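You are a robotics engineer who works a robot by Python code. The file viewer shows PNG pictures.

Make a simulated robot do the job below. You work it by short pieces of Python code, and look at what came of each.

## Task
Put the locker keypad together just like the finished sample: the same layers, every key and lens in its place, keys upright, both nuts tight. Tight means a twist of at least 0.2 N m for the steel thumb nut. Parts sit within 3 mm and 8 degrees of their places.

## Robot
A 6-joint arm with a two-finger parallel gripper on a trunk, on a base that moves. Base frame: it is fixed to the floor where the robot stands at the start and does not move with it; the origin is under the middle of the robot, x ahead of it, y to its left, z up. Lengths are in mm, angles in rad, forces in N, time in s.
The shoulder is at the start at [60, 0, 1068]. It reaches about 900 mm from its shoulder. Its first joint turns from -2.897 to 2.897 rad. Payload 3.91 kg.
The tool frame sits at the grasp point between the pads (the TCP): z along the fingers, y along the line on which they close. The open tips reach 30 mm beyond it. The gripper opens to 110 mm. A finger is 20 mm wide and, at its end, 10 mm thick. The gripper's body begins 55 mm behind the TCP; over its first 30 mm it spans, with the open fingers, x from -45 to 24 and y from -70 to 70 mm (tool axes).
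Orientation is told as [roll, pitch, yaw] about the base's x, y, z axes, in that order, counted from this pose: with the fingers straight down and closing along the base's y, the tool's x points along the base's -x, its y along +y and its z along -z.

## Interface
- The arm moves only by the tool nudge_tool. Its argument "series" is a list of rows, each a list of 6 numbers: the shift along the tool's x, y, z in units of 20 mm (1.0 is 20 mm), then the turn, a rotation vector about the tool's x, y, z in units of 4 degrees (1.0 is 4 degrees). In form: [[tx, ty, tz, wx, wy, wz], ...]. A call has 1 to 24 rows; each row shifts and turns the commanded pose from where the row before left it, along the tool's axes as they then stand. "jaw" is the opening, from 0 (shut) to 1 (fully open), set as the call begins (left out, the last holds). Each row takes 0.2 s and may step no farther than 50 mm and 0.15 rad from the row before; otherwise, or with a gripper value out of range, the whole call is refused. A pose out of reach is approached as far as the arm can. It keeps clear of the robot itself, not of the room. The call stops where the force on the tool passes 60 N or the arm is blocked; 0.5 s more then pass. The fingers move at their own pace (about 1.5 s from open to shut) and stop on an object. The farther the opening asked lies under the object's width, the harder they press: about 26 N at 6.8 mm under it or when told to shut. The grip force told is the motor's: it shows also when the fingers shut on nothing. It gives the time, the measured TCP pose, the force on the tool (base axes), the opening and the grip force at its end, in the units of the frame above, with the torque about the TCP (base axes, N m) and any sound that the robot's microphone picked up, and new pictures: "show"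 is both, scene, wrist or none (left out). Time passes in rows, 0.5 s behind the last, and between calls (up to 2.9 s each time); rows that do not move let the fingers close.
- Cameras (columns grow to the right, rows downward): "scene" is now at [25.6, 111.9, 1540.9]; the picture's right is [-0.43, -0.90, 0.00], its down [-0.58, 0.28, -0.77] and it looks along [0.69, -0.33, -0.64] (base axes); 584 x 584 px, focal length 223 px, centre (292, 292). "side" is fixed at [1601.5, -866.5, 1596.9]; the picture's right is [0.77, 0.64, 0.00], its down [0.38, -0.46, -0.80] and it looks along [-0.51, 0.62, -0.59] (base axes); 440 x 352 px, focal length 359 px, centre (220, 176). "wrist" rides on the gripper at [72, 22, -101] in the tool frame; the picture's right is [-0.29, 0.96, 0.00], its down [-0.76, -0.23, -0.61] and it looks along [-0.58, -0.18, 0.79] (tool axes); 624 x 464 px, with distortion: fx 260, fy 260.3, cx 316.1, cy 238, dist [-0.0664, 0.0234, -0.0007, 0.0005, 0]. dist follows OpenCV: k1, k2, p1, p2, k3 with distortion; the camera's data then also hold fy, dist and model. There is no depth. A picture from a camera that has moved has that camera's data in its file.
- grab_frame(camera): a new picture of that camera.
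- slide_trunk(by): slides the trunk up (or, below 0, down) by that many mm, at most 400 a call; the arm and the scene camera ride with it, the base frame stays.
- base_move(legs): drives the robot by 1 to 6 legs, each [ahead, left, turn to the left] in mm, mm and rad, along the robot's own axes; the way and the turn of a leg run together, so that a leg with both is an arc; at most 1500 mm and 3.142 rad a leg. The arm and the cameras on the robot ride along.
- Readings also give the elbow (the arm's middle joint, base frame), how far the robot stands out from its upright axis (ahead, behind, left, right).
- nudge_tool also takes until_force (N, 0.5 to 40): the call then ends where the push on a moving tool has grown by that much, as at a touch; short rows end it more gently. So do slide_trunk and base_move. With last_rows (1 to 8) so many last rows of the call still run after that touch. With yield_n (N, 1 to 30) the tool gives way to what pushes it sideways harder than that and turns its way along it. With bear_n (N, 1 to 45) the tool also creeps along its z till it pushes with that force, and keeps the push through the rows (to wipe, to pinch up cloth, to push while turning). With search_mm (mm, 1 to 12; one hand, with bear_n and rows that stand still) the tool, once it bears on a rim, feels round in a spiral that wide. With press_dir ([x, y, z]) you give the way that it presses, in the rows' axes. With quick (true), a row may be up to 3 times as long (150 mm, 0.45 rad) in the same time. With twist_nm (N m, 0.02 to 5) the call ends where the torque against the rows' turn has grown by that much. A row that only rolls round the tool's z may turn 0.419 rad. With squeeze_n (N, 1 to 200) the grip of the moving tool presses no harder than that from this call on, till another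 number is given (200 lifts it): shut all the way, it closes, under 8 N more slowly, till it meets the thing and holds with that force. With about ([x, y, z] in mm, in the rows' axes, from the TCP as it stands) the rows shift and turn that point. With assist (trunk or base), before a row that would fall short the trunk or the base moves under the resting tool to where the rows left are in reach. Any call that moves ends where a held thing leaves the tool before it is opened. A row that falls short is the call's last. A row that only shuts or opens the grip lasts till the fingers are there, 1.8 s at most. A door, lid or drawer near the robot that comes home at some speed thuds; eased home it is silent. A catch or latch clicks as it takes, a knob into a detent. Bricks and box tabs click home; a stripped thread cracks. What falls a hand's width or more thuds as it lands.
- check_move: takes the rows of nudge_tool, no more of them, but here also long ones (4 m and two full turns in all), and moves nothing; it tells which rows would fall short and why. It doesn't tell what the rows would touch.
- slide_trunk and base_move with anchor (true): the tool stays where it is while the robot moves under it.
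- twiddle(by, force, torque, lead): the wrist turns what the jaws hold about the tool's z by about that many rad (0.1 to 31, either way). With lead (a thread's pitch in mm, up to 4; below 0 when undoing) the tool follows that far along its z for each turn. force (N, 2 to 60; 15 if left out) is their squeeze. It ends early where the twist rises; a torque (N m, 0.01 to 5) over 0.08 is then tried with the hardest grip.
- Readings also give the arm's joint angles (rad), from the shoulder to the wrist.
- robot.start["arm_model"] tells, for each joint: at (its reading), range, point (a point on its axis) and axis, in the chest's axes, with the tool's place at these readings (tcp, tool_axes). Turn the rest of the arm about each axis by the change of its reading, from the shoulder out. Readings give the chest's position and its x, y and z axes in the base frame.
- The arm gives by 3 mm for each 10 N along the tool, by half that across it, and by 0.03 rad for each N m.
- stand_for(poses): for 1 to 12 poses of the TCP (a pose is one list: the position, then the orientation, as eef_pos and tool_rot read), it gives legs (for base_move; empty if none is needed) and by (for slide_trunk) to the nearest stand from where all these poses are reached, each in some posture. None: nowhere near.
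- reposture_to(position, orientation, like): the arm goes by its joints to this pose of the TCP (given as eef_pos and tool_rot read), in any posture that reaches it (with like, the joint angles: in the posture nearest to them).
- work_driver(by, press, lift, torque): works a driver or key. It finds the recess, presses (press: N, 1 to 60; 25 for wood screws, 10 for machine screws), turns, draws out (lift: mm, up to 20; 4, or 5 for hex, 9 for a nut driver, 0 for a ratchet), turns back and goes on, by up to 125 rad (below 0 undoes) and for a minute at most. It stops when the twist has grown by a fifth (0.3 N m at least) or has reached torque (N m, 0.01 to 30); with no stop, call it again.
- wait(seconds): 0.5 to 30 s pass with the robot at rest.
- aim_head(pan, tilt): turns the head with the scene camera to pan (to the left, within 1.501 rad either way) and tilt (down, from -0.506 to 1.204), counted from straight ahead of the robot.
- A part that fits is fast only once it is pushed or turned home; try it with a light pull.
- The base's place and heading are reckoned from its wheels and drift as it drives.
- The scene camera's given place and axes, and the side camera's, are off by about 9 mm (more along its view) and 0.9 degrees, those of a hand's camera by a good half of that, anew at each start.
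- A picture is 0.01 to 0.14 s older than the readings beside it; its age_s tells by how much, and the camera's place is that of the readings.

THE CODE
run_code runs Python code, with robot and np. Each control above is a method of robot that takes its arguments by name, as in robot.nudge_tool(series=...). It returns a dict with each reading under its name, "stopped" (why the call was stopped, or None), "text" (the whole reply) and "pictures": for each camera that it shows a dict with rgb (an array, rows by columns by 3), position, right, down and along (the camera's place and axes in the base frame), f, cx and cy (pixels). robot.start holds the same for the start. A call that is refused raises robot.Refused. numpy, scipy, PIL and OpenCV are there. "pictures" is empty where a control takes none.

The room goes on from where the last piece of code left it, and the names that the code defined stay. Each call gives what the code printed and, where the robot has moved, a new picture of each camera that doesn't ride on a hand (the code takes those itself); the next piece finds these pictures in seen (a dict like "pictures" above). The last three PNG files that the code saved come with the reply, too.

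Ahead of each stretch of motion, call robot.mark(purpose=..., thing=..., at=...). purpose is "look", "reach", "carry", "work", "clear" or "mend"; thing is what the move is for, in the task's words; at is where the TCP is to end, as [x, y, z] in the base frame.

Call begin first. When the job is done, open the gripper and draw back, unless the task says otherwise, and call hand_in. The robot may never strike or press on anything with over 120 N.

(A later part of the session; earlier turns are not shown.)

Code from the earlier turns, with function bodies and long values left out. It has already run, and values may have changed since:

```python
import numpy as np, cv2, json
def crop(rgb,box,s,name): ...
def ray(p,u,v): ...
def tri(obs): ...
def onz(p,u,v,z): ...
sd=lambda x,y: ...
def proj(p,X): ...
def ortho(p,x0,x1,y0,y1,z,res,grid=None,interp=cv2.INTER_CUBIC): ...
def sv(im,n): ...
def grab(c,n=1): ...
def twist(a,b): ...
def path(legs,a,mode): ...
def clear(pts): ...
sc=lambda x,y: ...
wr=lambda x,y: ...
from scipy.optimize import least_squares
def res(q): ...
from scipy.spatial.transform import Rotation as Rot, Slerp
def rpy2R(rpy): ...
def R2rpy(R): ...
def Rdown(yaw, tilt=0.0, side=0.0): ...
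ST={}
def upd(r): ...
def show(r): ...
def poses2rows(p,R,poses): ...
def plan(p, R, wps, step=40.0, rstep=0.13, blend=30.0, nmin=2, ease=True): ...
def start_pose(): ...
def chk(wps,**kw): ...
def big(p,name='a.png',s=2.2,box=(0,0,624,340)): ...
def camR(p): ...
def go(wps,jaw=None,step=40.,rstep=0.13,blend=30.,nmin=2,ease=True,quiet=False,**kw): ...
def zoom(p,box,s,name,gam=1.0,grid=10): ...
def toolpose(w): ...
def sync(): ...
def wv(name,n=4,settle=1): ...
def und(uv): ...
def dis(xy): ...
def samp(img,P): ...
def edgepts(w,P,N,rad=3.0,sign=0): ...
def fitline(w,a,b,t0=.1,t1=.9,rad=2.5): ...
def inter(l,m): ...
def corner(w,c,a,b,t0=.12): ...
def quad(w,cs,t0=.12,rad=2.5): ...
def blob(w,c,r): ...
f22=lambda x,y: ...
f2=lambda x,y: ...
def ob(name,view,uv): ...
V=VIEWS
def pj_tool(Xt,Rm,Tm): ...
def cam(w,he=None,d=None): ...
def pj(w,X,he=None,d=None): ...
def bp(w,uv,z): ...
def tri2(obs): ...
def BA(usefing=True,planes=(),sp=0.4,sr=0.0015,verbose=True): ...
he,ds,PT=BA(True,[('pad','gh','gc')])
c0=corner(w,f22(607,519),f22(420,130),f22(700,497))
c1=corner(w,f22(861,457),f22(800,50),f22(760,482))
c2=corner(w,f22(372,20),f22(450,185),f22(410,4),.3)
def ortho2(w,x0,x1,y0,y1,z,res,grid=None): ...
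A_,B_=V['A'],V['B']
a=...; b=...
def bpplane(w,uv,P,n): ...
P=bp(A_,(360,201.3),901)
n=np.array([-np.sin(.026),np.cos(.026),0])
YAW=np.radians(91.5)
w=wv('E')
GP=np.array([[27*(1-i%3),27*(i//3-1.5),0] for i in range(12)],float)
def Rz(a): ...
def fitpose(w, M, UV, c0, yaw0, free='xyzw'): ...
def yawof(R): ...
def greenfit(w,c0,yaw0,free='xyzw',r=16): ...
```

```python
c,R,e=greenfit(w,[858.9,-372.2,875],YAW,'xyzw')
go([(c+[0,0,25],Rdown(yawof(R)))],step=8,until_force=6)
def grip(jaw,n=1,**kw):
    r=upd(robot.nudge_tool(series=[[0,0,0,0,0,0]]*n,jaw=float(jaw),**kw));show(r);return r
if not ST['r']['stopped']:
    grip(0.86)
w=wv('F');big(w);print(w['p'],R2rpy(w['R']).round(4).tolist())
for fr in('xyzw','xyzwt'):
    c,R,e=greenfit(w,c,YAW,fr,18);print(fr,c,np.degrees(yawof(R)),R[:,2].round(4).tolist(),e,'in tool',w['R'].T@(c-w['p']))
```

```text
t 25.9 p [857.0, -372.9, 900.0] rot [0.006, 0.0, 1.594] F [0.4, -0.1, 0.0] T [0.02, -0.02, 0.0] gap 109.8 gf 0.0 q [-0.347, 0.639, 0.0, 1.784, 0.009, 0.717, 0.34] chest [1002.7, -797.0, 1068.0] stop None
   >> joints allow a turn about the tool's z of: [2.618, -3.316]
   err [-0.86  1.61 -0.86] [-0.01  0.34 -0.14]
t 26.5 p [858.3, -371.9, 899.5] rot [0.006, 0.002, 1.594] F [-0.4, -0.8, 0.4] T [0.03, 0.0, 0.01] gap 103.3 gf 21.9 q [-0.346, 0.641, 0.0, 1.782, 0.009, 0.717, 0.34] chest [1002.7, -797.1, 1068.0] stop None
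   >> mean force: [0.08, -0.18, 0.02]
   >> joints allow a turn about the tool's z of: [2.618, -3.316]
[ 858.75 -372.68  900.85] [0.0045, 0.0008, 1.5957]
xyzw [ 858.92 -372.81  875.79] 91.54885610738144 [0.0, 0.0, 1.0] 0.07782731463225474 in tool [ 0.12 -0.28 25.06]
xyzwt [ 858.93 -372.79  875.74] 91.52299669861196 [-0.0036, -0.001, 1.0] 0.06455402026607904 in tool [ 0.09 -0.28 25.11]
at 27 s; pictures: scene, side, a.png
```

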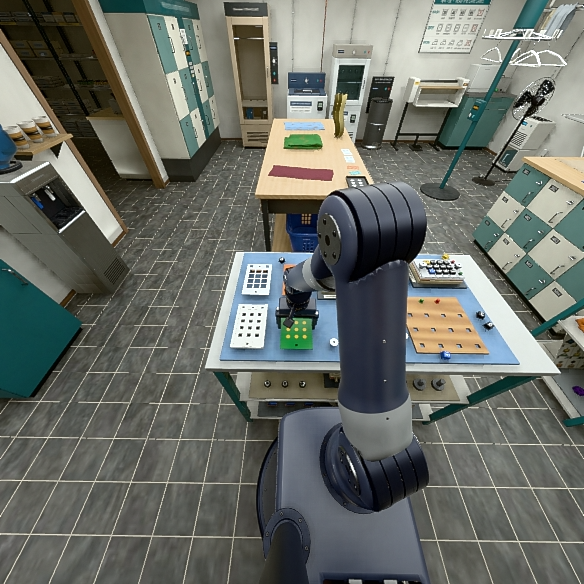

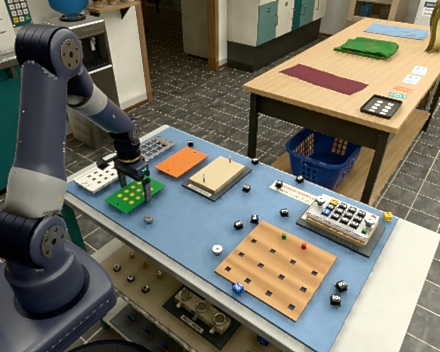

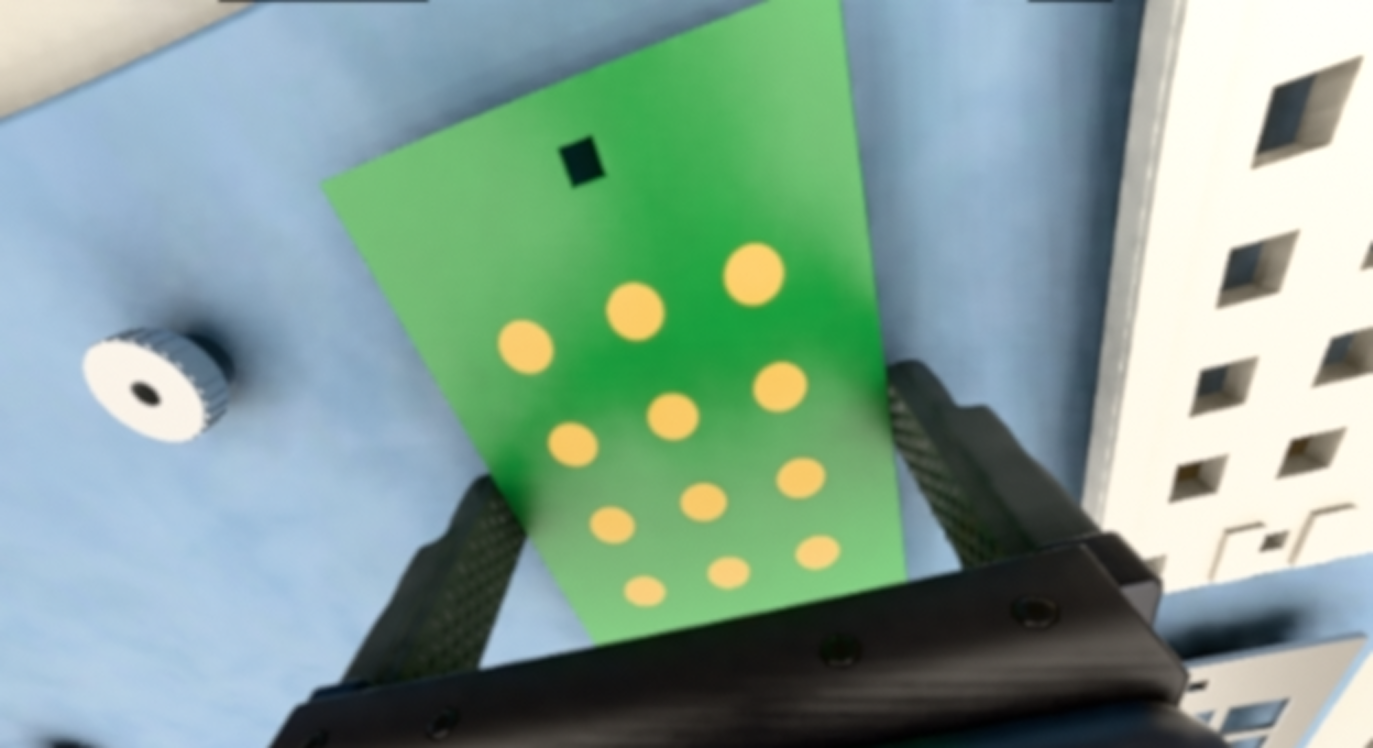

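```python
BC=np.array([1003.0,-135.6,886.0])
robot.mark(purpose='carry',thing='green circuit board',at=[1003,-135.6,916])
go([(ST['p']+[0,0,62],Rdown(YAW)),([1003,-135.6,957],Rdown(YAW))],blend=35)
w=wv('G');big(w);print(w['p'],R2rpy(w['R']).round(4).tolist())
for fr in('xyzw','xyzwt'):
    c,R,e=greenfit(w,w['p']+w['R']@[0,0,25],YAW,fr,18);print(fr,c,np.degrees(yawof(R)),R[:,2].round(4).tolist(),e,'in tool',w['R'].T@(c-w['p']))
zoom(w,(240,50,290,100),16,'b.png',.7)
print(pj(w,[1005.0,-206.4,917]),pj(w,[1005.0,-206.4,886]))
```

```text
t 29.5 p [1001.0, -133.8, 955.3] rot [-0.001, -0.002, 1.604] F [0.0, 0.6, -0.7] T [0.0, 0.01, -0.02] gap 103.3 gf 21.5 q [0.023, 0.998, 0.0, 0.874, 0.0, 1.264, -0.031] chest [1002.2, -796.6, 1069.1] stop None
   >> joints allow a turn about the tool's z of: [2.967, -2.967]
   err [-2.   1.8 -1.7] [ 0.12 -0.05  0.4 ]
[1002.45 -134.53  955.68] [-0.0026, -0.003, 1.6028]
xyzw [1002.77 -134.62  930.74] 91.97574684589024 [0.0, 0.0, 1.0] 0.156668250117485 in tool [ 0.17 -0.25 24.94]
xyzwt [1002.78 -134.52  930.55] 91.91179567682254 [-0.0107, -0.0042, 0.9999] 0.07619840733472971 in tool [ 0.08 -0.27 25.12]
[268.15  67.36] [276.73  63.11]
at 30 s; pictures: scene, side, a.png, b.png
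```

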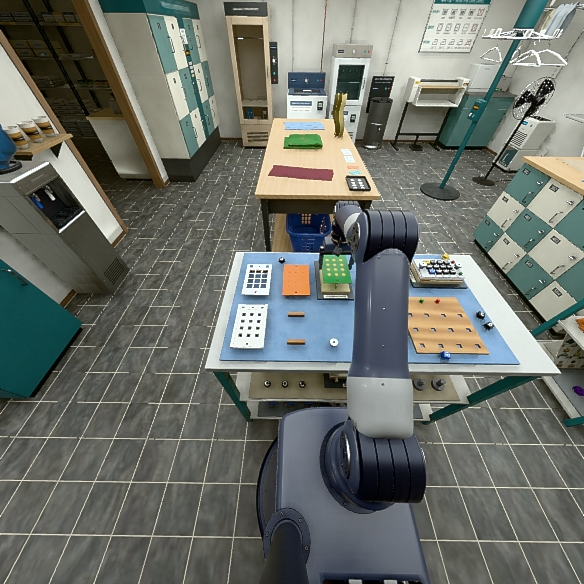

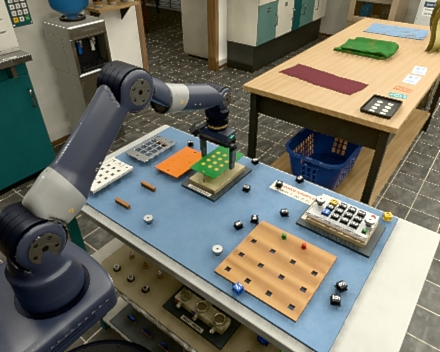

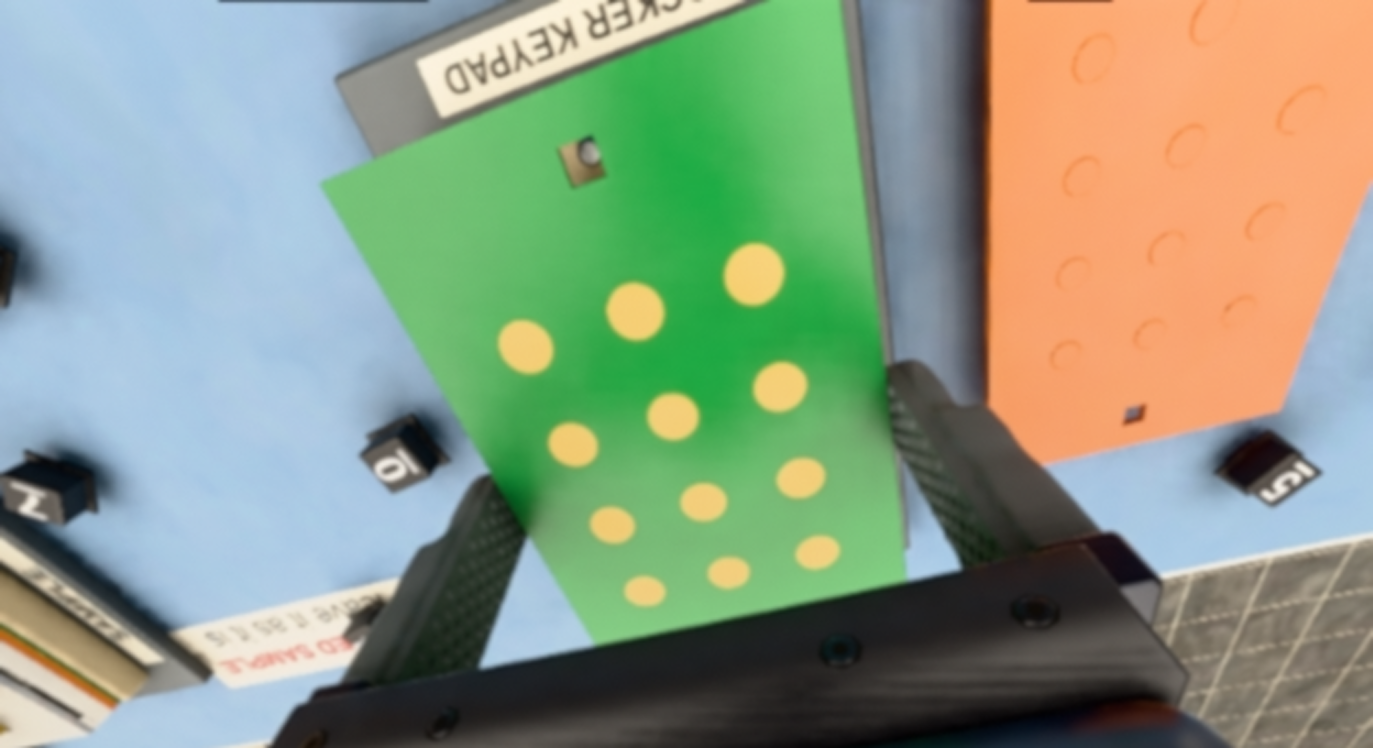

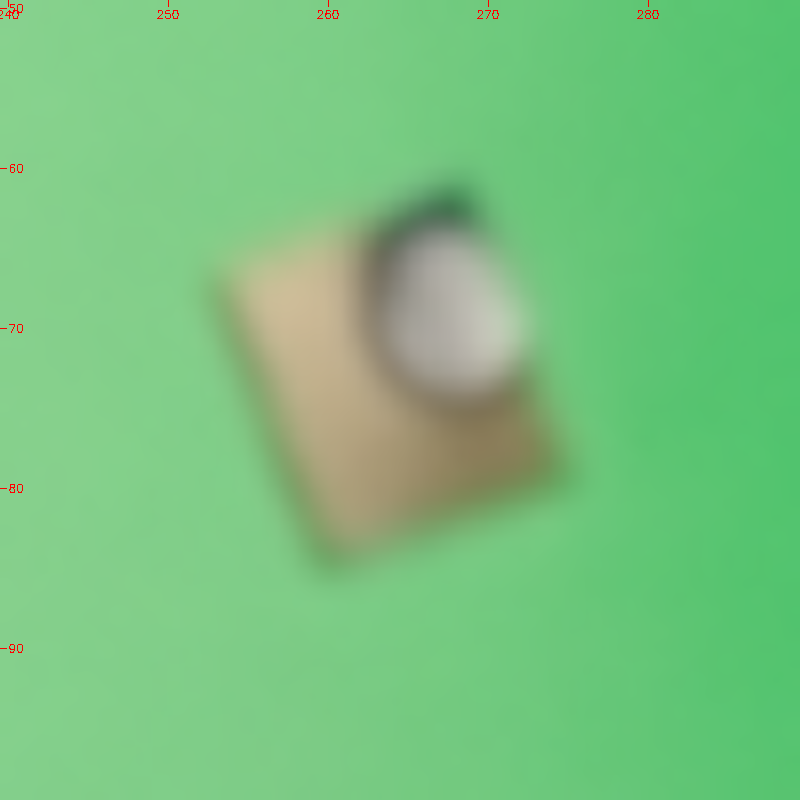

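```python
def edgeworld(w,a,b,z,t0=.05,t1=.95,rad=2.0):
    l=fitline(w,a,b,t0,t1,rad);out=[]
    for u in und([a,b]):
        n=l[:2]/np.linalg.norm(l[:2]);u=u-n*(l@np.r_[u,1])/np.linalg.norm(l[:2]);out.append(bp(w,dis(u),z))
    d=out[1]-out[0];return out[0],out[1],round(float(np.degrees(np.arctan2(d[1],d[0]))),2)
g=V['G'];c2=V['C2']
print('orange edge',edgeworld(c2,f22(955,10),f22(968,370),877),edgeworld(g,f22(989,10),f22(988,390),877),sep='\n')
print('orange left',edgeworld(c2,f22(1362,10),f22(1265,298),877),edgeworld(g,f22(1368,190),f22(1284,405),877),sep='\n')
print('ped left',edgeworld(c2,f22(838,20),f22(892,455),863,rad=1.5),edgeworld(g,f22(859,10),f22(893,350),863,rad=1.5),sep='\n')
print('ped right',edgeworld(c2,f22(333,10),f22(595,528),863),edgeworld(g,f22(335,82),f22(372,155),863),sep='\n')
print('base L',edgeworld(c2,f22(793,10),f22(860,450),885),'base R',edgeworld(c2,f22(376,30),f22(604,512),885),sep='\n')
print('ohole',bp(c2,blob(c2,f22(1113,311),9),877),bp(g,blob(g,f22(1134,414),9),877),tri2([(c2,blob(c2,f22(1113,311),9)),(g,blob(g,f22(1134,414),9))]))
print('tip',bp(g,(268.0,68.8),917))
hq=quad(g,[(252,66.3),(268.8,60.8),(275.8,79.2),(259.5,86)],.25,1.5);print(bp(g,np.array(hq),930.6))
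c,R,e=greenfit(g,g['p']+g['R']@[0,0,25],YAW,'xyzwt',18);print(c+R@[0,-71,0],c+R@[0,71,0])
```

```text
orange edge
(array([ 906.34, -180.64,  877.  ]), array([903.33, -73.08, 877.  ]), 91.6)
(array([ 907.64, -208.22,  877.  ]), array([ 905.29, -105.15,  877.  ]), 91.31)
orange left
(array([ 801.85, -150.46,  877.  ]), array([799.83, -74.42, 877.  ]), 91.52)
(array([ 802.89, -141.41,  877.  ]), array([801.01, -73.42, 877.  ]), 91.59)
ped left
(array([ 933.2 , -186.89,  863.  ]), array([929.18, -33.27, 863.  ]), 91.5)
(array([ 934.91, -216.59,  863.  ]), array([ 932.53, -121.06,  863.  ]), 91.42)
ped right
(array([1076.88, -228.64,  863.  ]), array([1072.1 ,  -29.22,  863.  ]), 91.37)
(array([1078.29, -239.59,  863.  ]), array([1077.95, -221.5 ,  863.  ]), 91.08)
base L
(array([ 950.36, -191.39,  885.  ]), array([946.98, -53.71, 885.  ]), 91.4)
base R
(array([1058.25, -217.13,  885.  ]), array([1054.36,  -51.85,  885.  ]), 91.35)
ohole [851.57 -82.61 877.  ] [852.66 -82.33 877.  ] (array([852.79, -83.05, 878.02]), [0.51, 0.51])
tip [1005.27 -205.87  917.  ]
[[1008.1  -208.69  930.6 ]
 [1001.5  -208.72  930.6 ]
 [1001.35 -201.52  930.6 ]
 [1008.39 -201.43  930.6 ]]
[1005.15 -205.48  930.29] [1000.41  -63.56  930.82]
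at 30 s; pictures: none, as the robot has not moved
```

```python
def move_obj(w,c,R,c_t,R_t):
    # tool pose that takes a held thing from (c,R) to (c_t,R_t)
    D=R_t@R.T;return c_t+D@(w['p']-c),D@w['R']
Rt=Rot.from_rotvec([0.001,-0.0036,0]).as_matrix()@Rz(np.radians(1.42))
tp=move_obj(g,c,R,np.array([1003.5,-134.9,922.0]),Rt);print(tp[0],R2rpy(tp[1]).round(4).tolist())
go([tp],step=8);w=wv('H');big(w)
c,R,e=greenfit(w,w['p']+w['R']@[0,0,25],YAW,'xyzwt',18);print(c,np.degrees(yawof(R)),R[:,2].round(4).tolist(),c+R@[0,-71,0])
zoom(w,(240,50,290,100),16,'b.png',.7)
print(edgeworld(w,pj(w,[907.5,-205,877]),pj(w,[905.4,-115,877]),877),edgeworld(w,pj(w,[802.5,-135,877]),pj(w,[801,-75,877]),877),sep='\n')
```

```text
[1003.35 -134.83  947.12] [0.0045, -0.0002, 1.5942]
t 30.4 p [1001.9, -135.3, 948.5] rot [0.007, -0.001, 1.589] F [-0.4, 0.2, 0.0] T [0.02, 0.0, 0.03] gap 103.3 gf 21.5 q [0.028, 1.007, 0.0, 0.883, 0.009, 1.248, -0.024] chest [1002.2, -796.6, 1069.1] stop None
   >> joints allow a turn about the tool's z of: [2.967, -2.967]
   err [-1.45 -0.47  1.38] [ 0.05  0.14 -0.3 ]
[1001.85 -135.93  921.73] 91.16032915582126 [0.0001, -0.0015, 1.0] [1003.29 -206.91  921.62]
(array([ 906.43, -204.68,  877.  ]), array([ 903.92, -114.55,  877.  ]), 91.59)
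(array([ 801.68, -134.51,  877.  ]), array([799.93, -74.28, 877.  ]), 91.66)
at 30 s; pictures: scene, side, a.png, b.png
```

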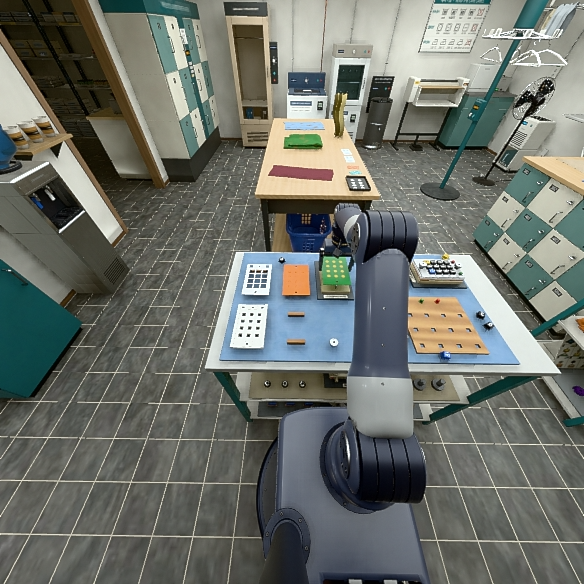

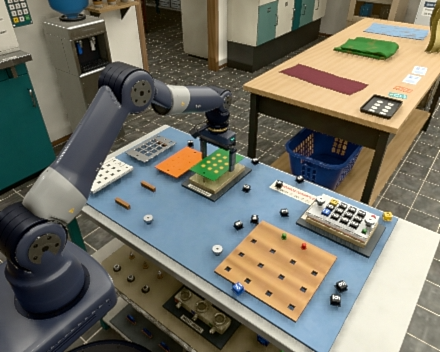

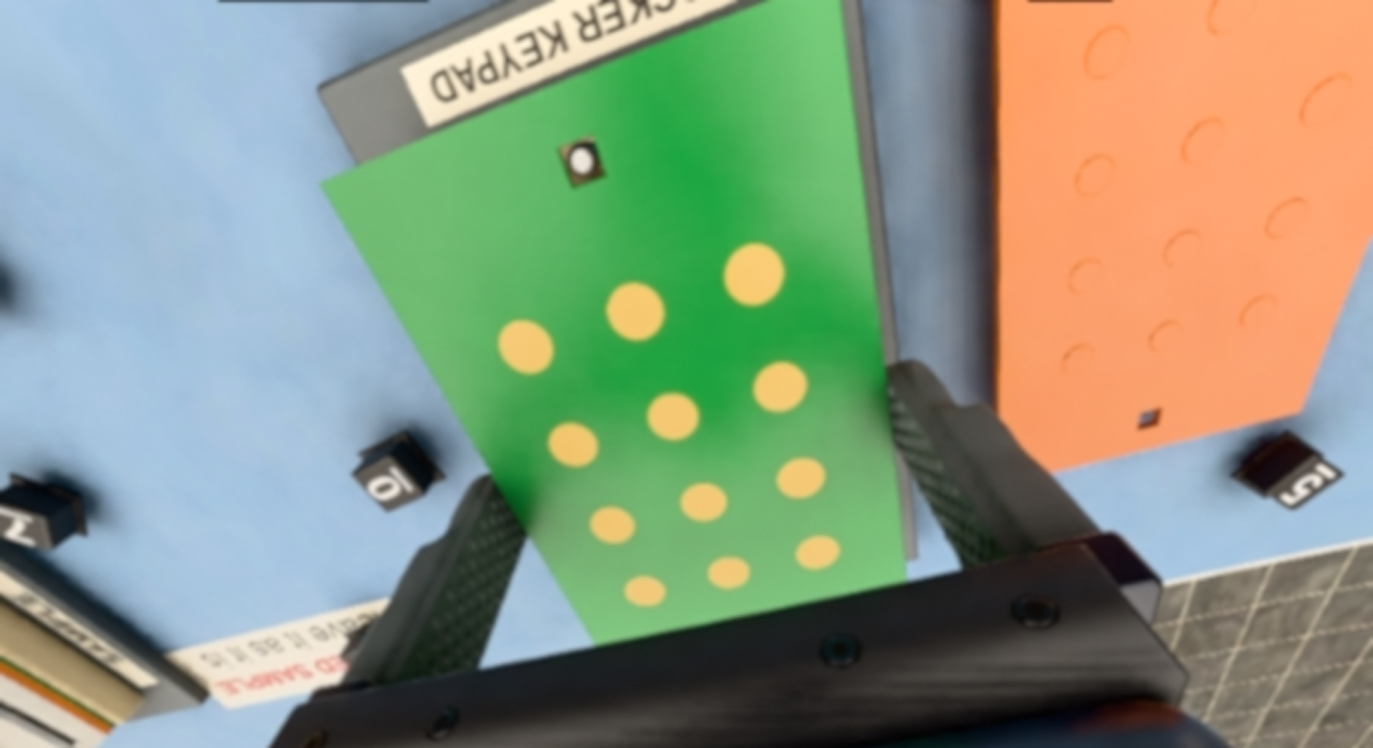

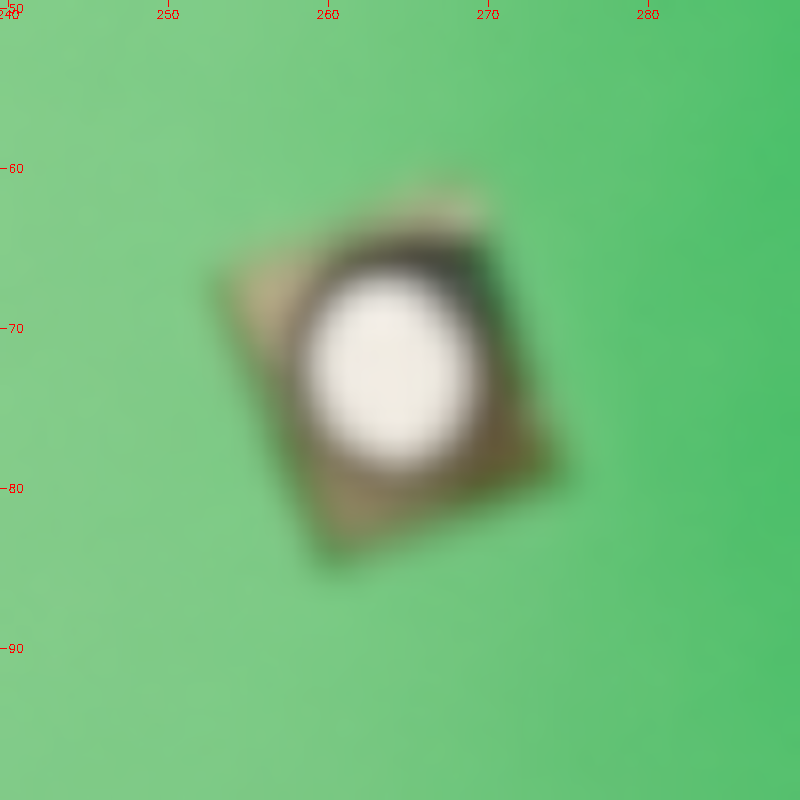

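```python
tip=bp(w,blob(w,(263.9,72.6),8),917);print(tip,c+R@[0,-71,0])
yb=np.radians(91.48);ct=tip+71*np.array([np.cos(yb),np.sin(yb),0]);print(ct)
Rt=Rot.from_rotvec([0.001,-0.0036,0]).as_matrix()@Rz(np.radians(1.35))
t1=move_obj(w,c,R,np.r_[ct[:2],919.8],Rt);t2=move_obj(w,c,R,np.r_[ct[:2],890.0],Rt)
r=go([t1,t2],step=4,blend=0,until_force=3.5)
w=wv('I');big(w)
c,R,e=greenfit(w,w['p']+w['R']@[0,0,25],YAW,'xyzwt',18);print(c,np.degrees(yawof(R)),R[:,2].round(4).tolist(),c+R@[0,-71,0],'in tool',w['R'].T@(c-w['p']))
```

```text
[1004.17 -206.64  917.  ] [1003.29 -206.91  921.62]
[1002.34 -135.66  917.  ]
t 32.1 p [1001.7, -135.7, 933.7] rot [0.007, -0.004, 1.597] F [-0.6, -0.6, 0.1] T [0.02, -0.01, -0.01] gap 103.3 gf 21.2 q [0.028, 1.026, 0.0, 0.895, 0.007, 1.218, -0.033] chest [1002.2, -796.6, 1069.0] stop stopped in row 6: the force on the tool changed by as much as was asked; the commanded pose now lies on the row's line, as far along as the tool got
   >> joints allow a turn about the tool's z of: [2.967, -2.967]
   >> stopped in row 6: the force on the tool changed by as much as was asked; the commanded pose now lies on the row's line, as far along as the tool got
   err [-0.49 -0.11 18.56] [0.22 0.14 0.24]
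[1001.76 -136.25  908.03] 91.60438752918635 [-0.0023, 0.0167, 0.9999] [1003.75 -207.22  909.22] in tool [ 0.05 -0.28 25.07]
at 32 s; pictures: scene, side, a.png
```

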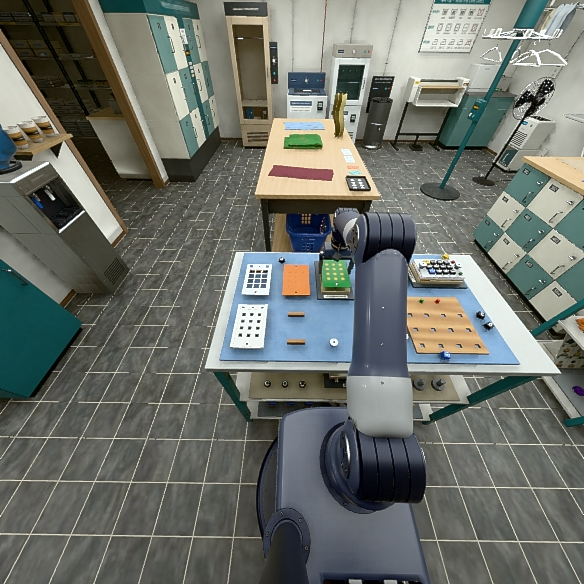

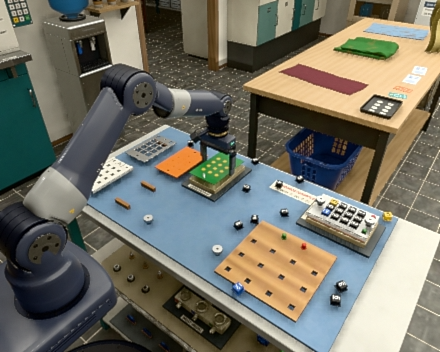

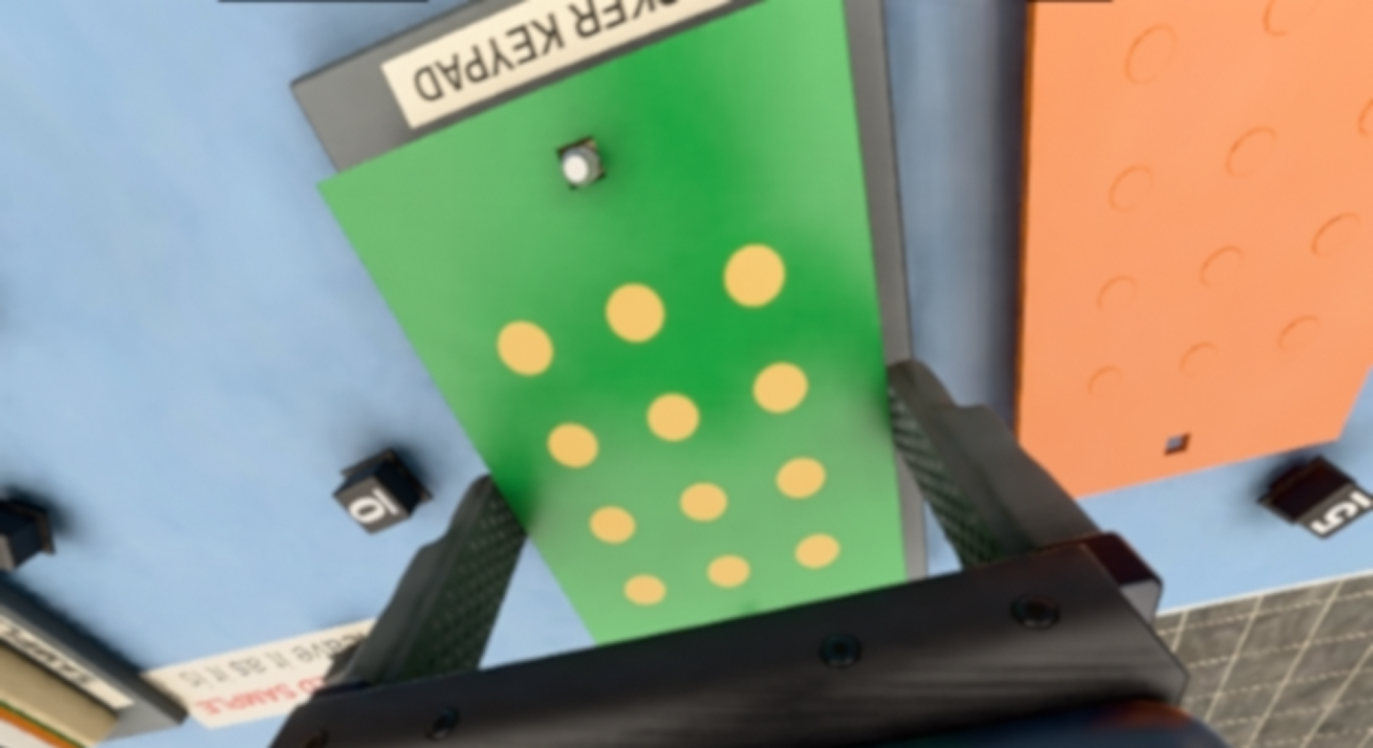

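```python
zoom(w,(240,50,290,100),16,'a.png',.7)
s=grab('side',4);crop(s['rgb'],(170,135,260,205),12,'b.png')
cc=grab('scene',3);crop(cc['rgb'],(305,240,365,305),14,'c.png')
tp=blob(w,(261.5,75.3),9);print(tp,bp(w,tp,917),tri2([(w,tp),(V['H'],blob(V['H'],(263.9,72.6),8))]))
for ww in (V['H'],w):
    t=blob(ww,(262.5,74),9);o,C=cam(ww);print(ww['R'].T@(bp(ww,t,917)-ww['p']))
```

```text
[261.25  76.17] [1003.51 -206.51  917.  ] (array([1009.5 , -205.65,  887.14]), [0.23, 0.23])
[70.84 -1.31 29.81]
[70.32 -0.09 16.07]
at 32 s; pictures: a.png, b.png, c.png
```

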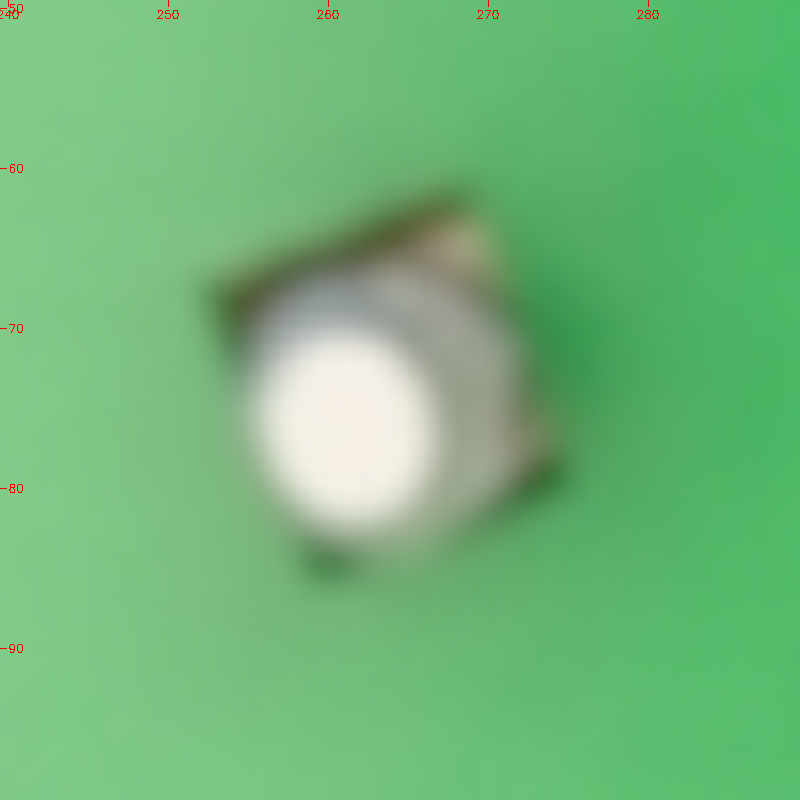

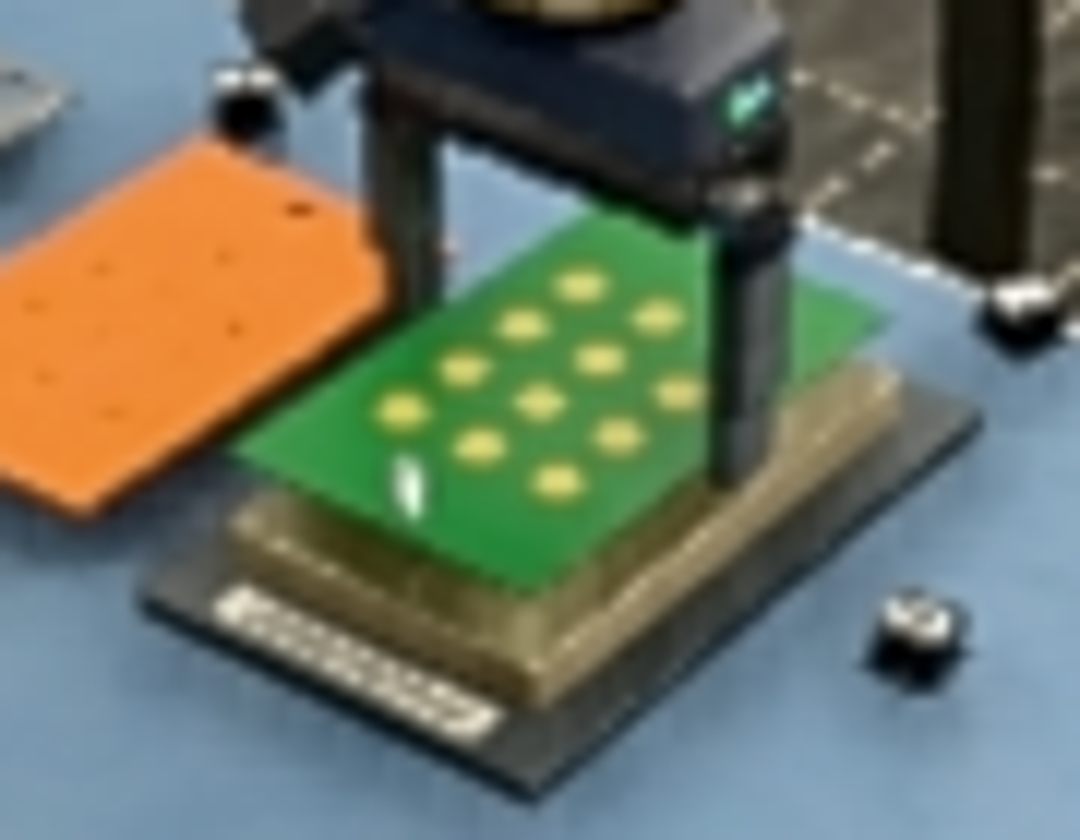

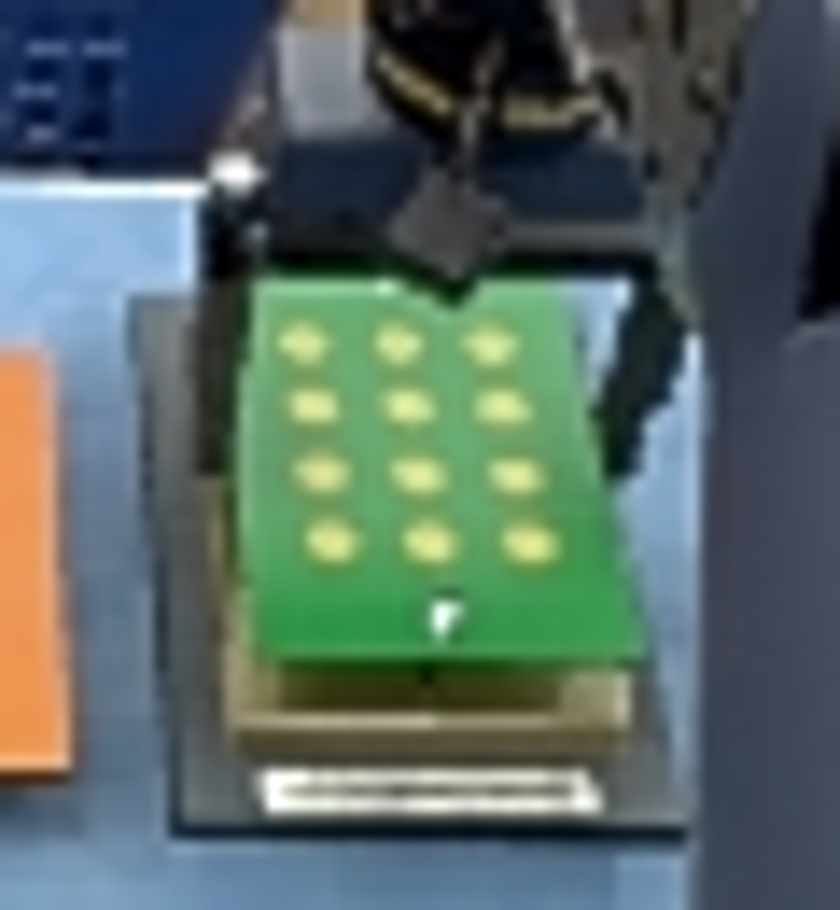

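```python
p=ST['p'].copy();R=ST['R'].copy()
r=go([(p+[0,0.7,-1],R),(p+[0,0.7,-19],R)],step=4,blend=0,until_force=4)
w=wv('J');big(w)
c,R,e=greenfit(w,w['p']+w['R']@[0,0,25],YAW,'xyzwt',18);print(c,np.degrees(yawof(R)),R[:,2].round(4).tolist(),c+R@[0,-71,0],'in tool',w['R'].T@(c-w['p']))
```

```text
t 33.4 p [1001.5, -135.4, 933.0] rot [0.006, 0.004, 1.599] F [0.1, 0.5, -0.3] T [-0.01, 0.02, 0.02] gap 103.3 gf 21.4 q [0.026, 1.03, 0.0, 0.892, 0.007, 1.222, -0.033] chest [1002.2, -796.6, 1069.0] stop stopped in row 4: the force on the tool changed by as much as was asked; the commanded pose now lies on the row's line, as far along as the tool got
   >> joints allow a turn about the tool's z of: [2.967, -2.967]
   >> stopped in row 4: the force on the tool changed by as much as was asked; the commanded pose now lies on the row's line, as far along as the tool got
   err [-0.14  0.12 18.9 ] [-0.26 -0.02  0.08]
[1002.   -136.23  907.23] 91.69127209267158 [-0.0034, 0.0584, 0.9983] [1004.09 -207.08  911.39] in tool [ 0.01 -0.28 24.91]
at 33 s; pictures: scene, side, a.png
```

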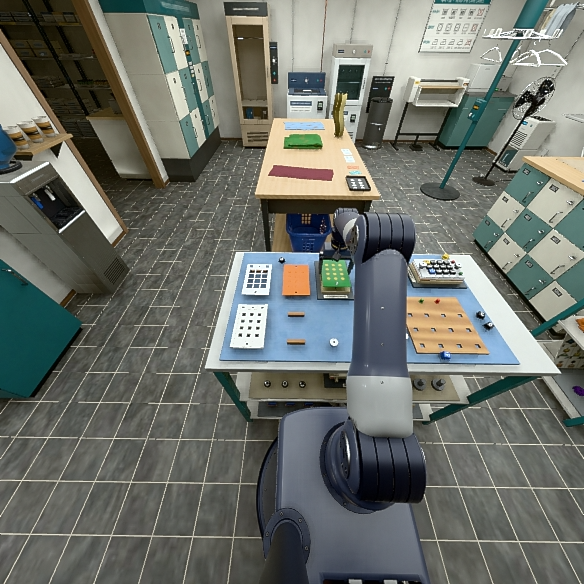

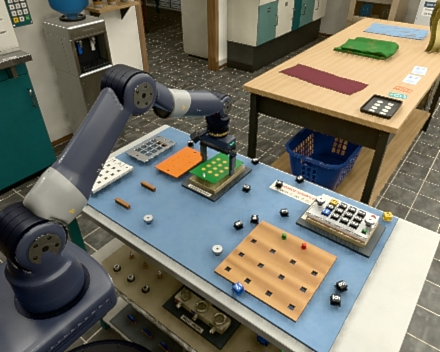

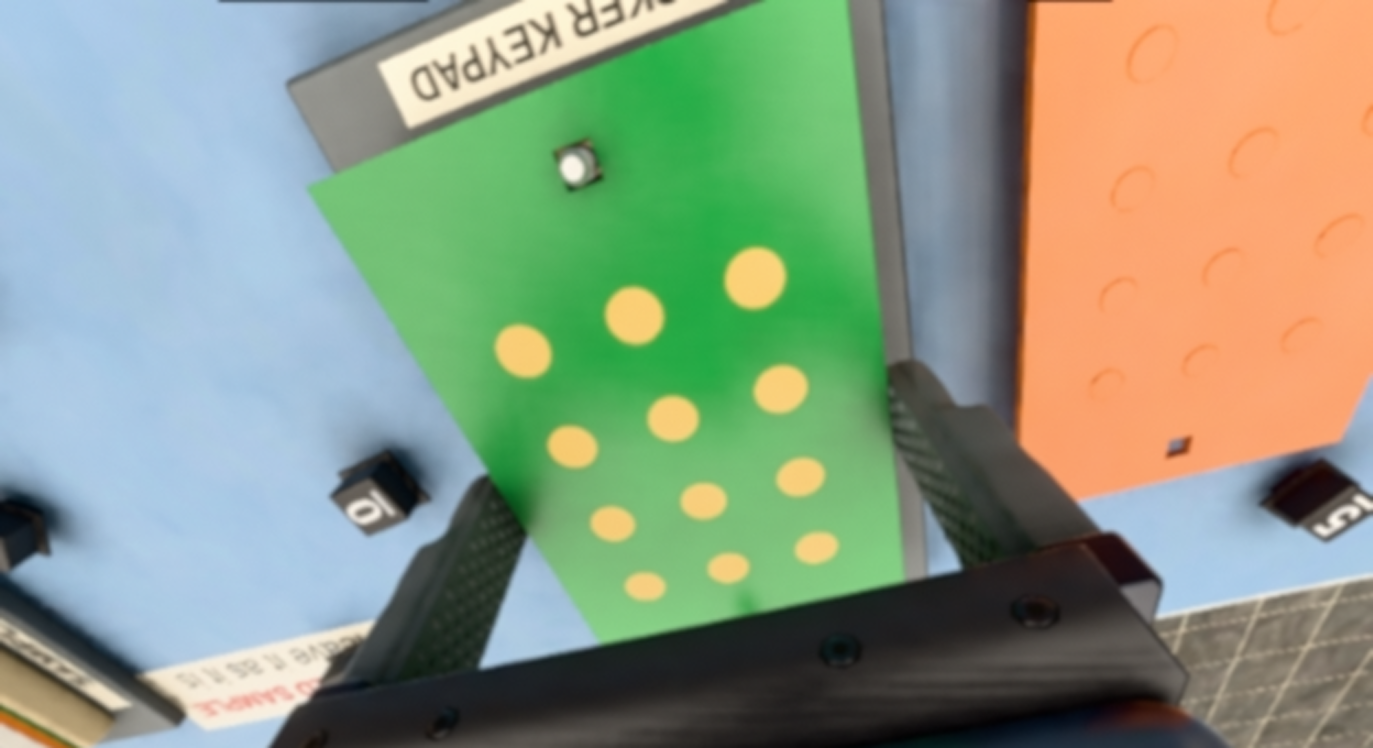

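```python
out=[]
for k in 'HIJ':
    ww=V[k];c,R,e=greenfit(ww,ww['p']+ww['R']@[0,0,25],YAW,'xyzwt',18);h=c+R@[0,-71,0]
    n=np.arange(-7,7,14/440);X,Y=np.meshgrid(n,-n);Pw=h+X[...,None]*R[:,0]+Y[...,None]*R[:,1]
    uv=pj(ww,Pw).astype(np.float32);im=cv2.remap(ww['rgb'],uv[...,0],uv[...,1],cv2.INTER_LANCZOS4)
    for t in range(-6,7):
        a=int((t+7)*440/14);cv2.line(im,(a,0),(a,8),(255,0,0),1);cv2.line(im,(0,a),(8,a),(255,0,0),1)
    cv2.drawMarker(im,(220,220),(255,0,0),0,12,1);out.append(im)
    o,C=cam(ww);print(k,'hole',h,'cam rel',(o-h)@R)
sv(np.hstack(out),'a.png')
s=grab('side',4);crop(s['rgb'],(170,135,260,205),12,'b.png')
```

```text
H hole [1003.29 -206.91  921.62] cam rel [-23.53  -2.6  128.6 ]
I hole [1003.75 -207.22  909.22] cam rel [-23.56  -4.95 127.16]
J hole [1004.09 -207.08  911.39] cam rel [-23.74 -10.08 123.79]
at 33 s; pictures: a.png, b.png
```

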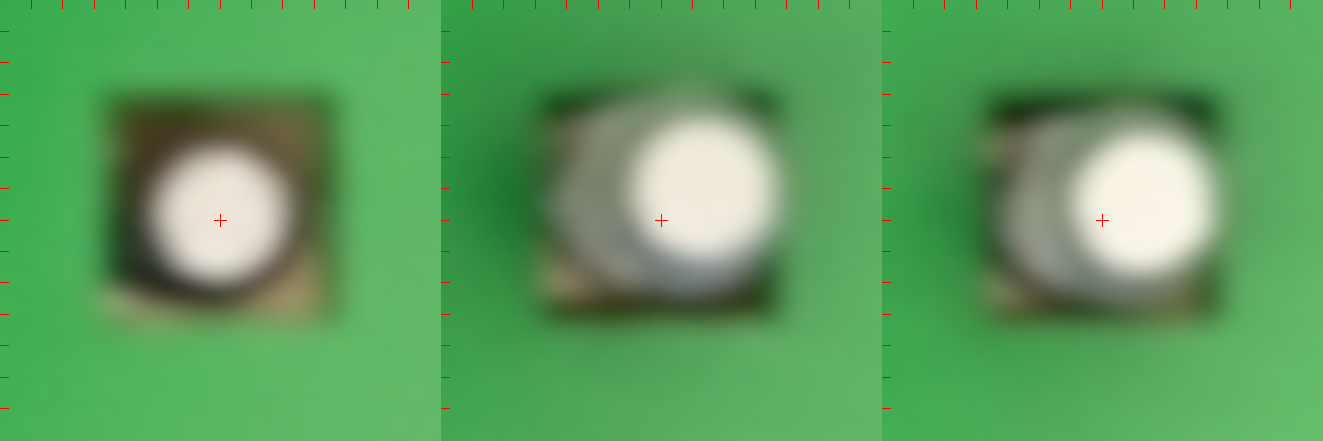

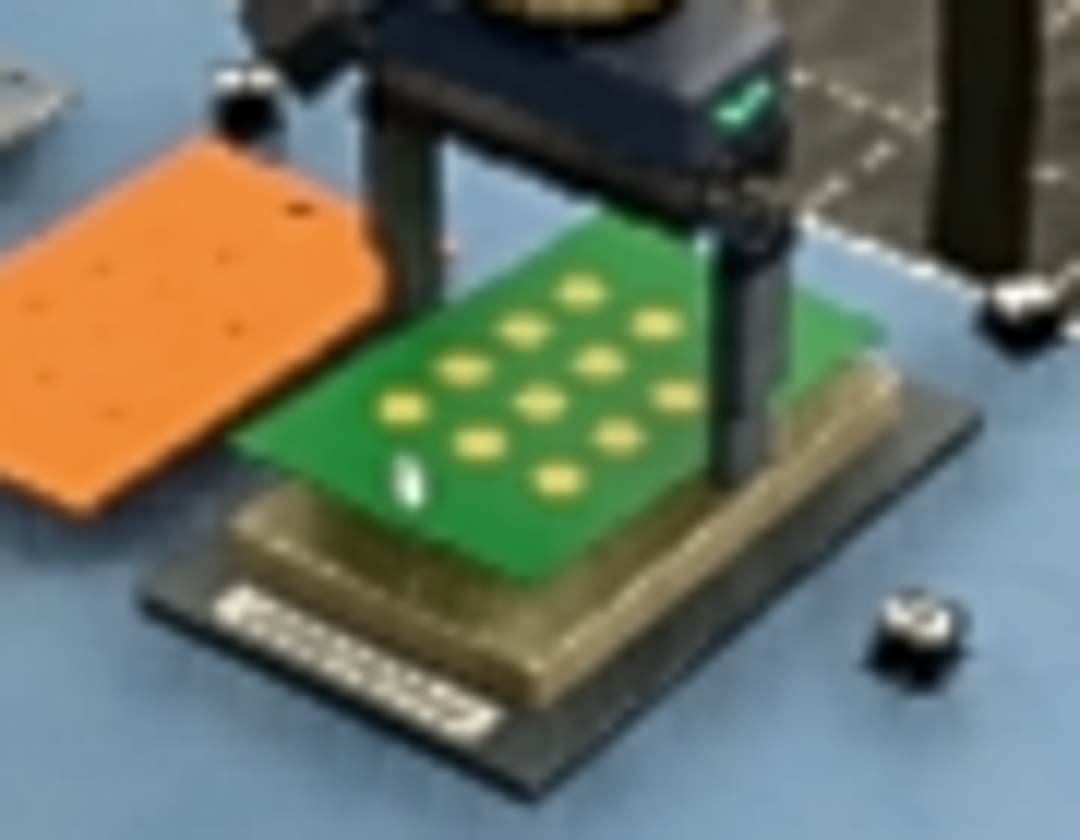

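```python
w=V['J'];c,R,e=greenfit(w,w['p']+w['R']@[0,0,25],YAW,'xyzwt',18)
Rt=Rot.from_rotvec([0.0,-0.0036,0]).as_matrix()@Rz(yawof(R)-np.pi/2-np.radians(.1))
t1=move_obj(w,c,R,c+[0.1,0.25,-4],Rt);t2=move_obj(w,c,R,np.r_[c[:2]+[0.1,0.25],891.0],Rt)
robot.mark(purpose='carry',thing='green circuit board',at=t2[0].tolist())
r=go([t1,t2],step=3,rstep=.025,blend=0,until_force=3.5)
w=wv('K');big(w)
c,R,e=greenfit(w,w['p']+w['R']@[0,0,25],YAW,'xyzwt',18);print(c,np.degrees(yawof(R)),R[:,2].round(4).tolist(),c+R@[0,-71,0],'in tool',w['R'].T@(c-w['p']))
def holeview(ww,h,R,half=7,px=440):
    n=np.arange(-half,half,2*half/px)[:px];X,Y=np.meshgrid(n,-n);Pw=h+X[...,None]*R[:,0]+Y[...,None]*R[:,1]
    uv=pj(ww,Pw).astype(np.float32);im=cv2.remap(ww['rgb'],uv[...,0],uv[...,1],cv2.INTER_LANCZOS4)
    for t in range(-half+1,half):
        a=int((t+half)*px/2/half);cv2.line(im,(a,0),(a,8 if t%5 else 16),(255,0,0),1);cv2.line(im,(0,a),(8 if t%5 else 16,a),(255,0,0),1)
    cv2.drawMarker(im,(px//2,px//2),(255,0,0),0,12,1);return im
sv(holeview(w,c+R@[0,-71,0],R),'b.png')
```

```text
t 35.5 p [1001.9, -137.2, 920.4] rot [0.003, -0.053, 1.592] F [-1.4, 0.5, 1.4] T [-0.01, -0.08, -0.04] gap 103.3 gf 21.5 q [0.028, 1.012, 0.0, 0.967, 0.005, 1.107, -0.026] chest [1002.2, -796.7, 1069.0] stop stopped in row 8: the force on the tool changed by as much as was asked; the commanded pose now lies on the row's line, as far along as the tool got
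   >> joints allow a turn about the tool's z of: [2.967, -2.967]
   >> stopped in row 8: the force on the tool changed by as much as was asked; the commanded pose now lies on the row's line, as far along as the tool got
   err [-0.04  0.21  4.53] [-0.27 -0.02 -0.3 ]
[1002.17 -136.6   894.55] 91.25870887520684 [-0.0033, 0.0038, 1.0] [1003.73 -207.58  894.83] in tool [ 0.01 -0.28 24.92]
at 36 s; pictures: scene, side, a.png, b.png
```

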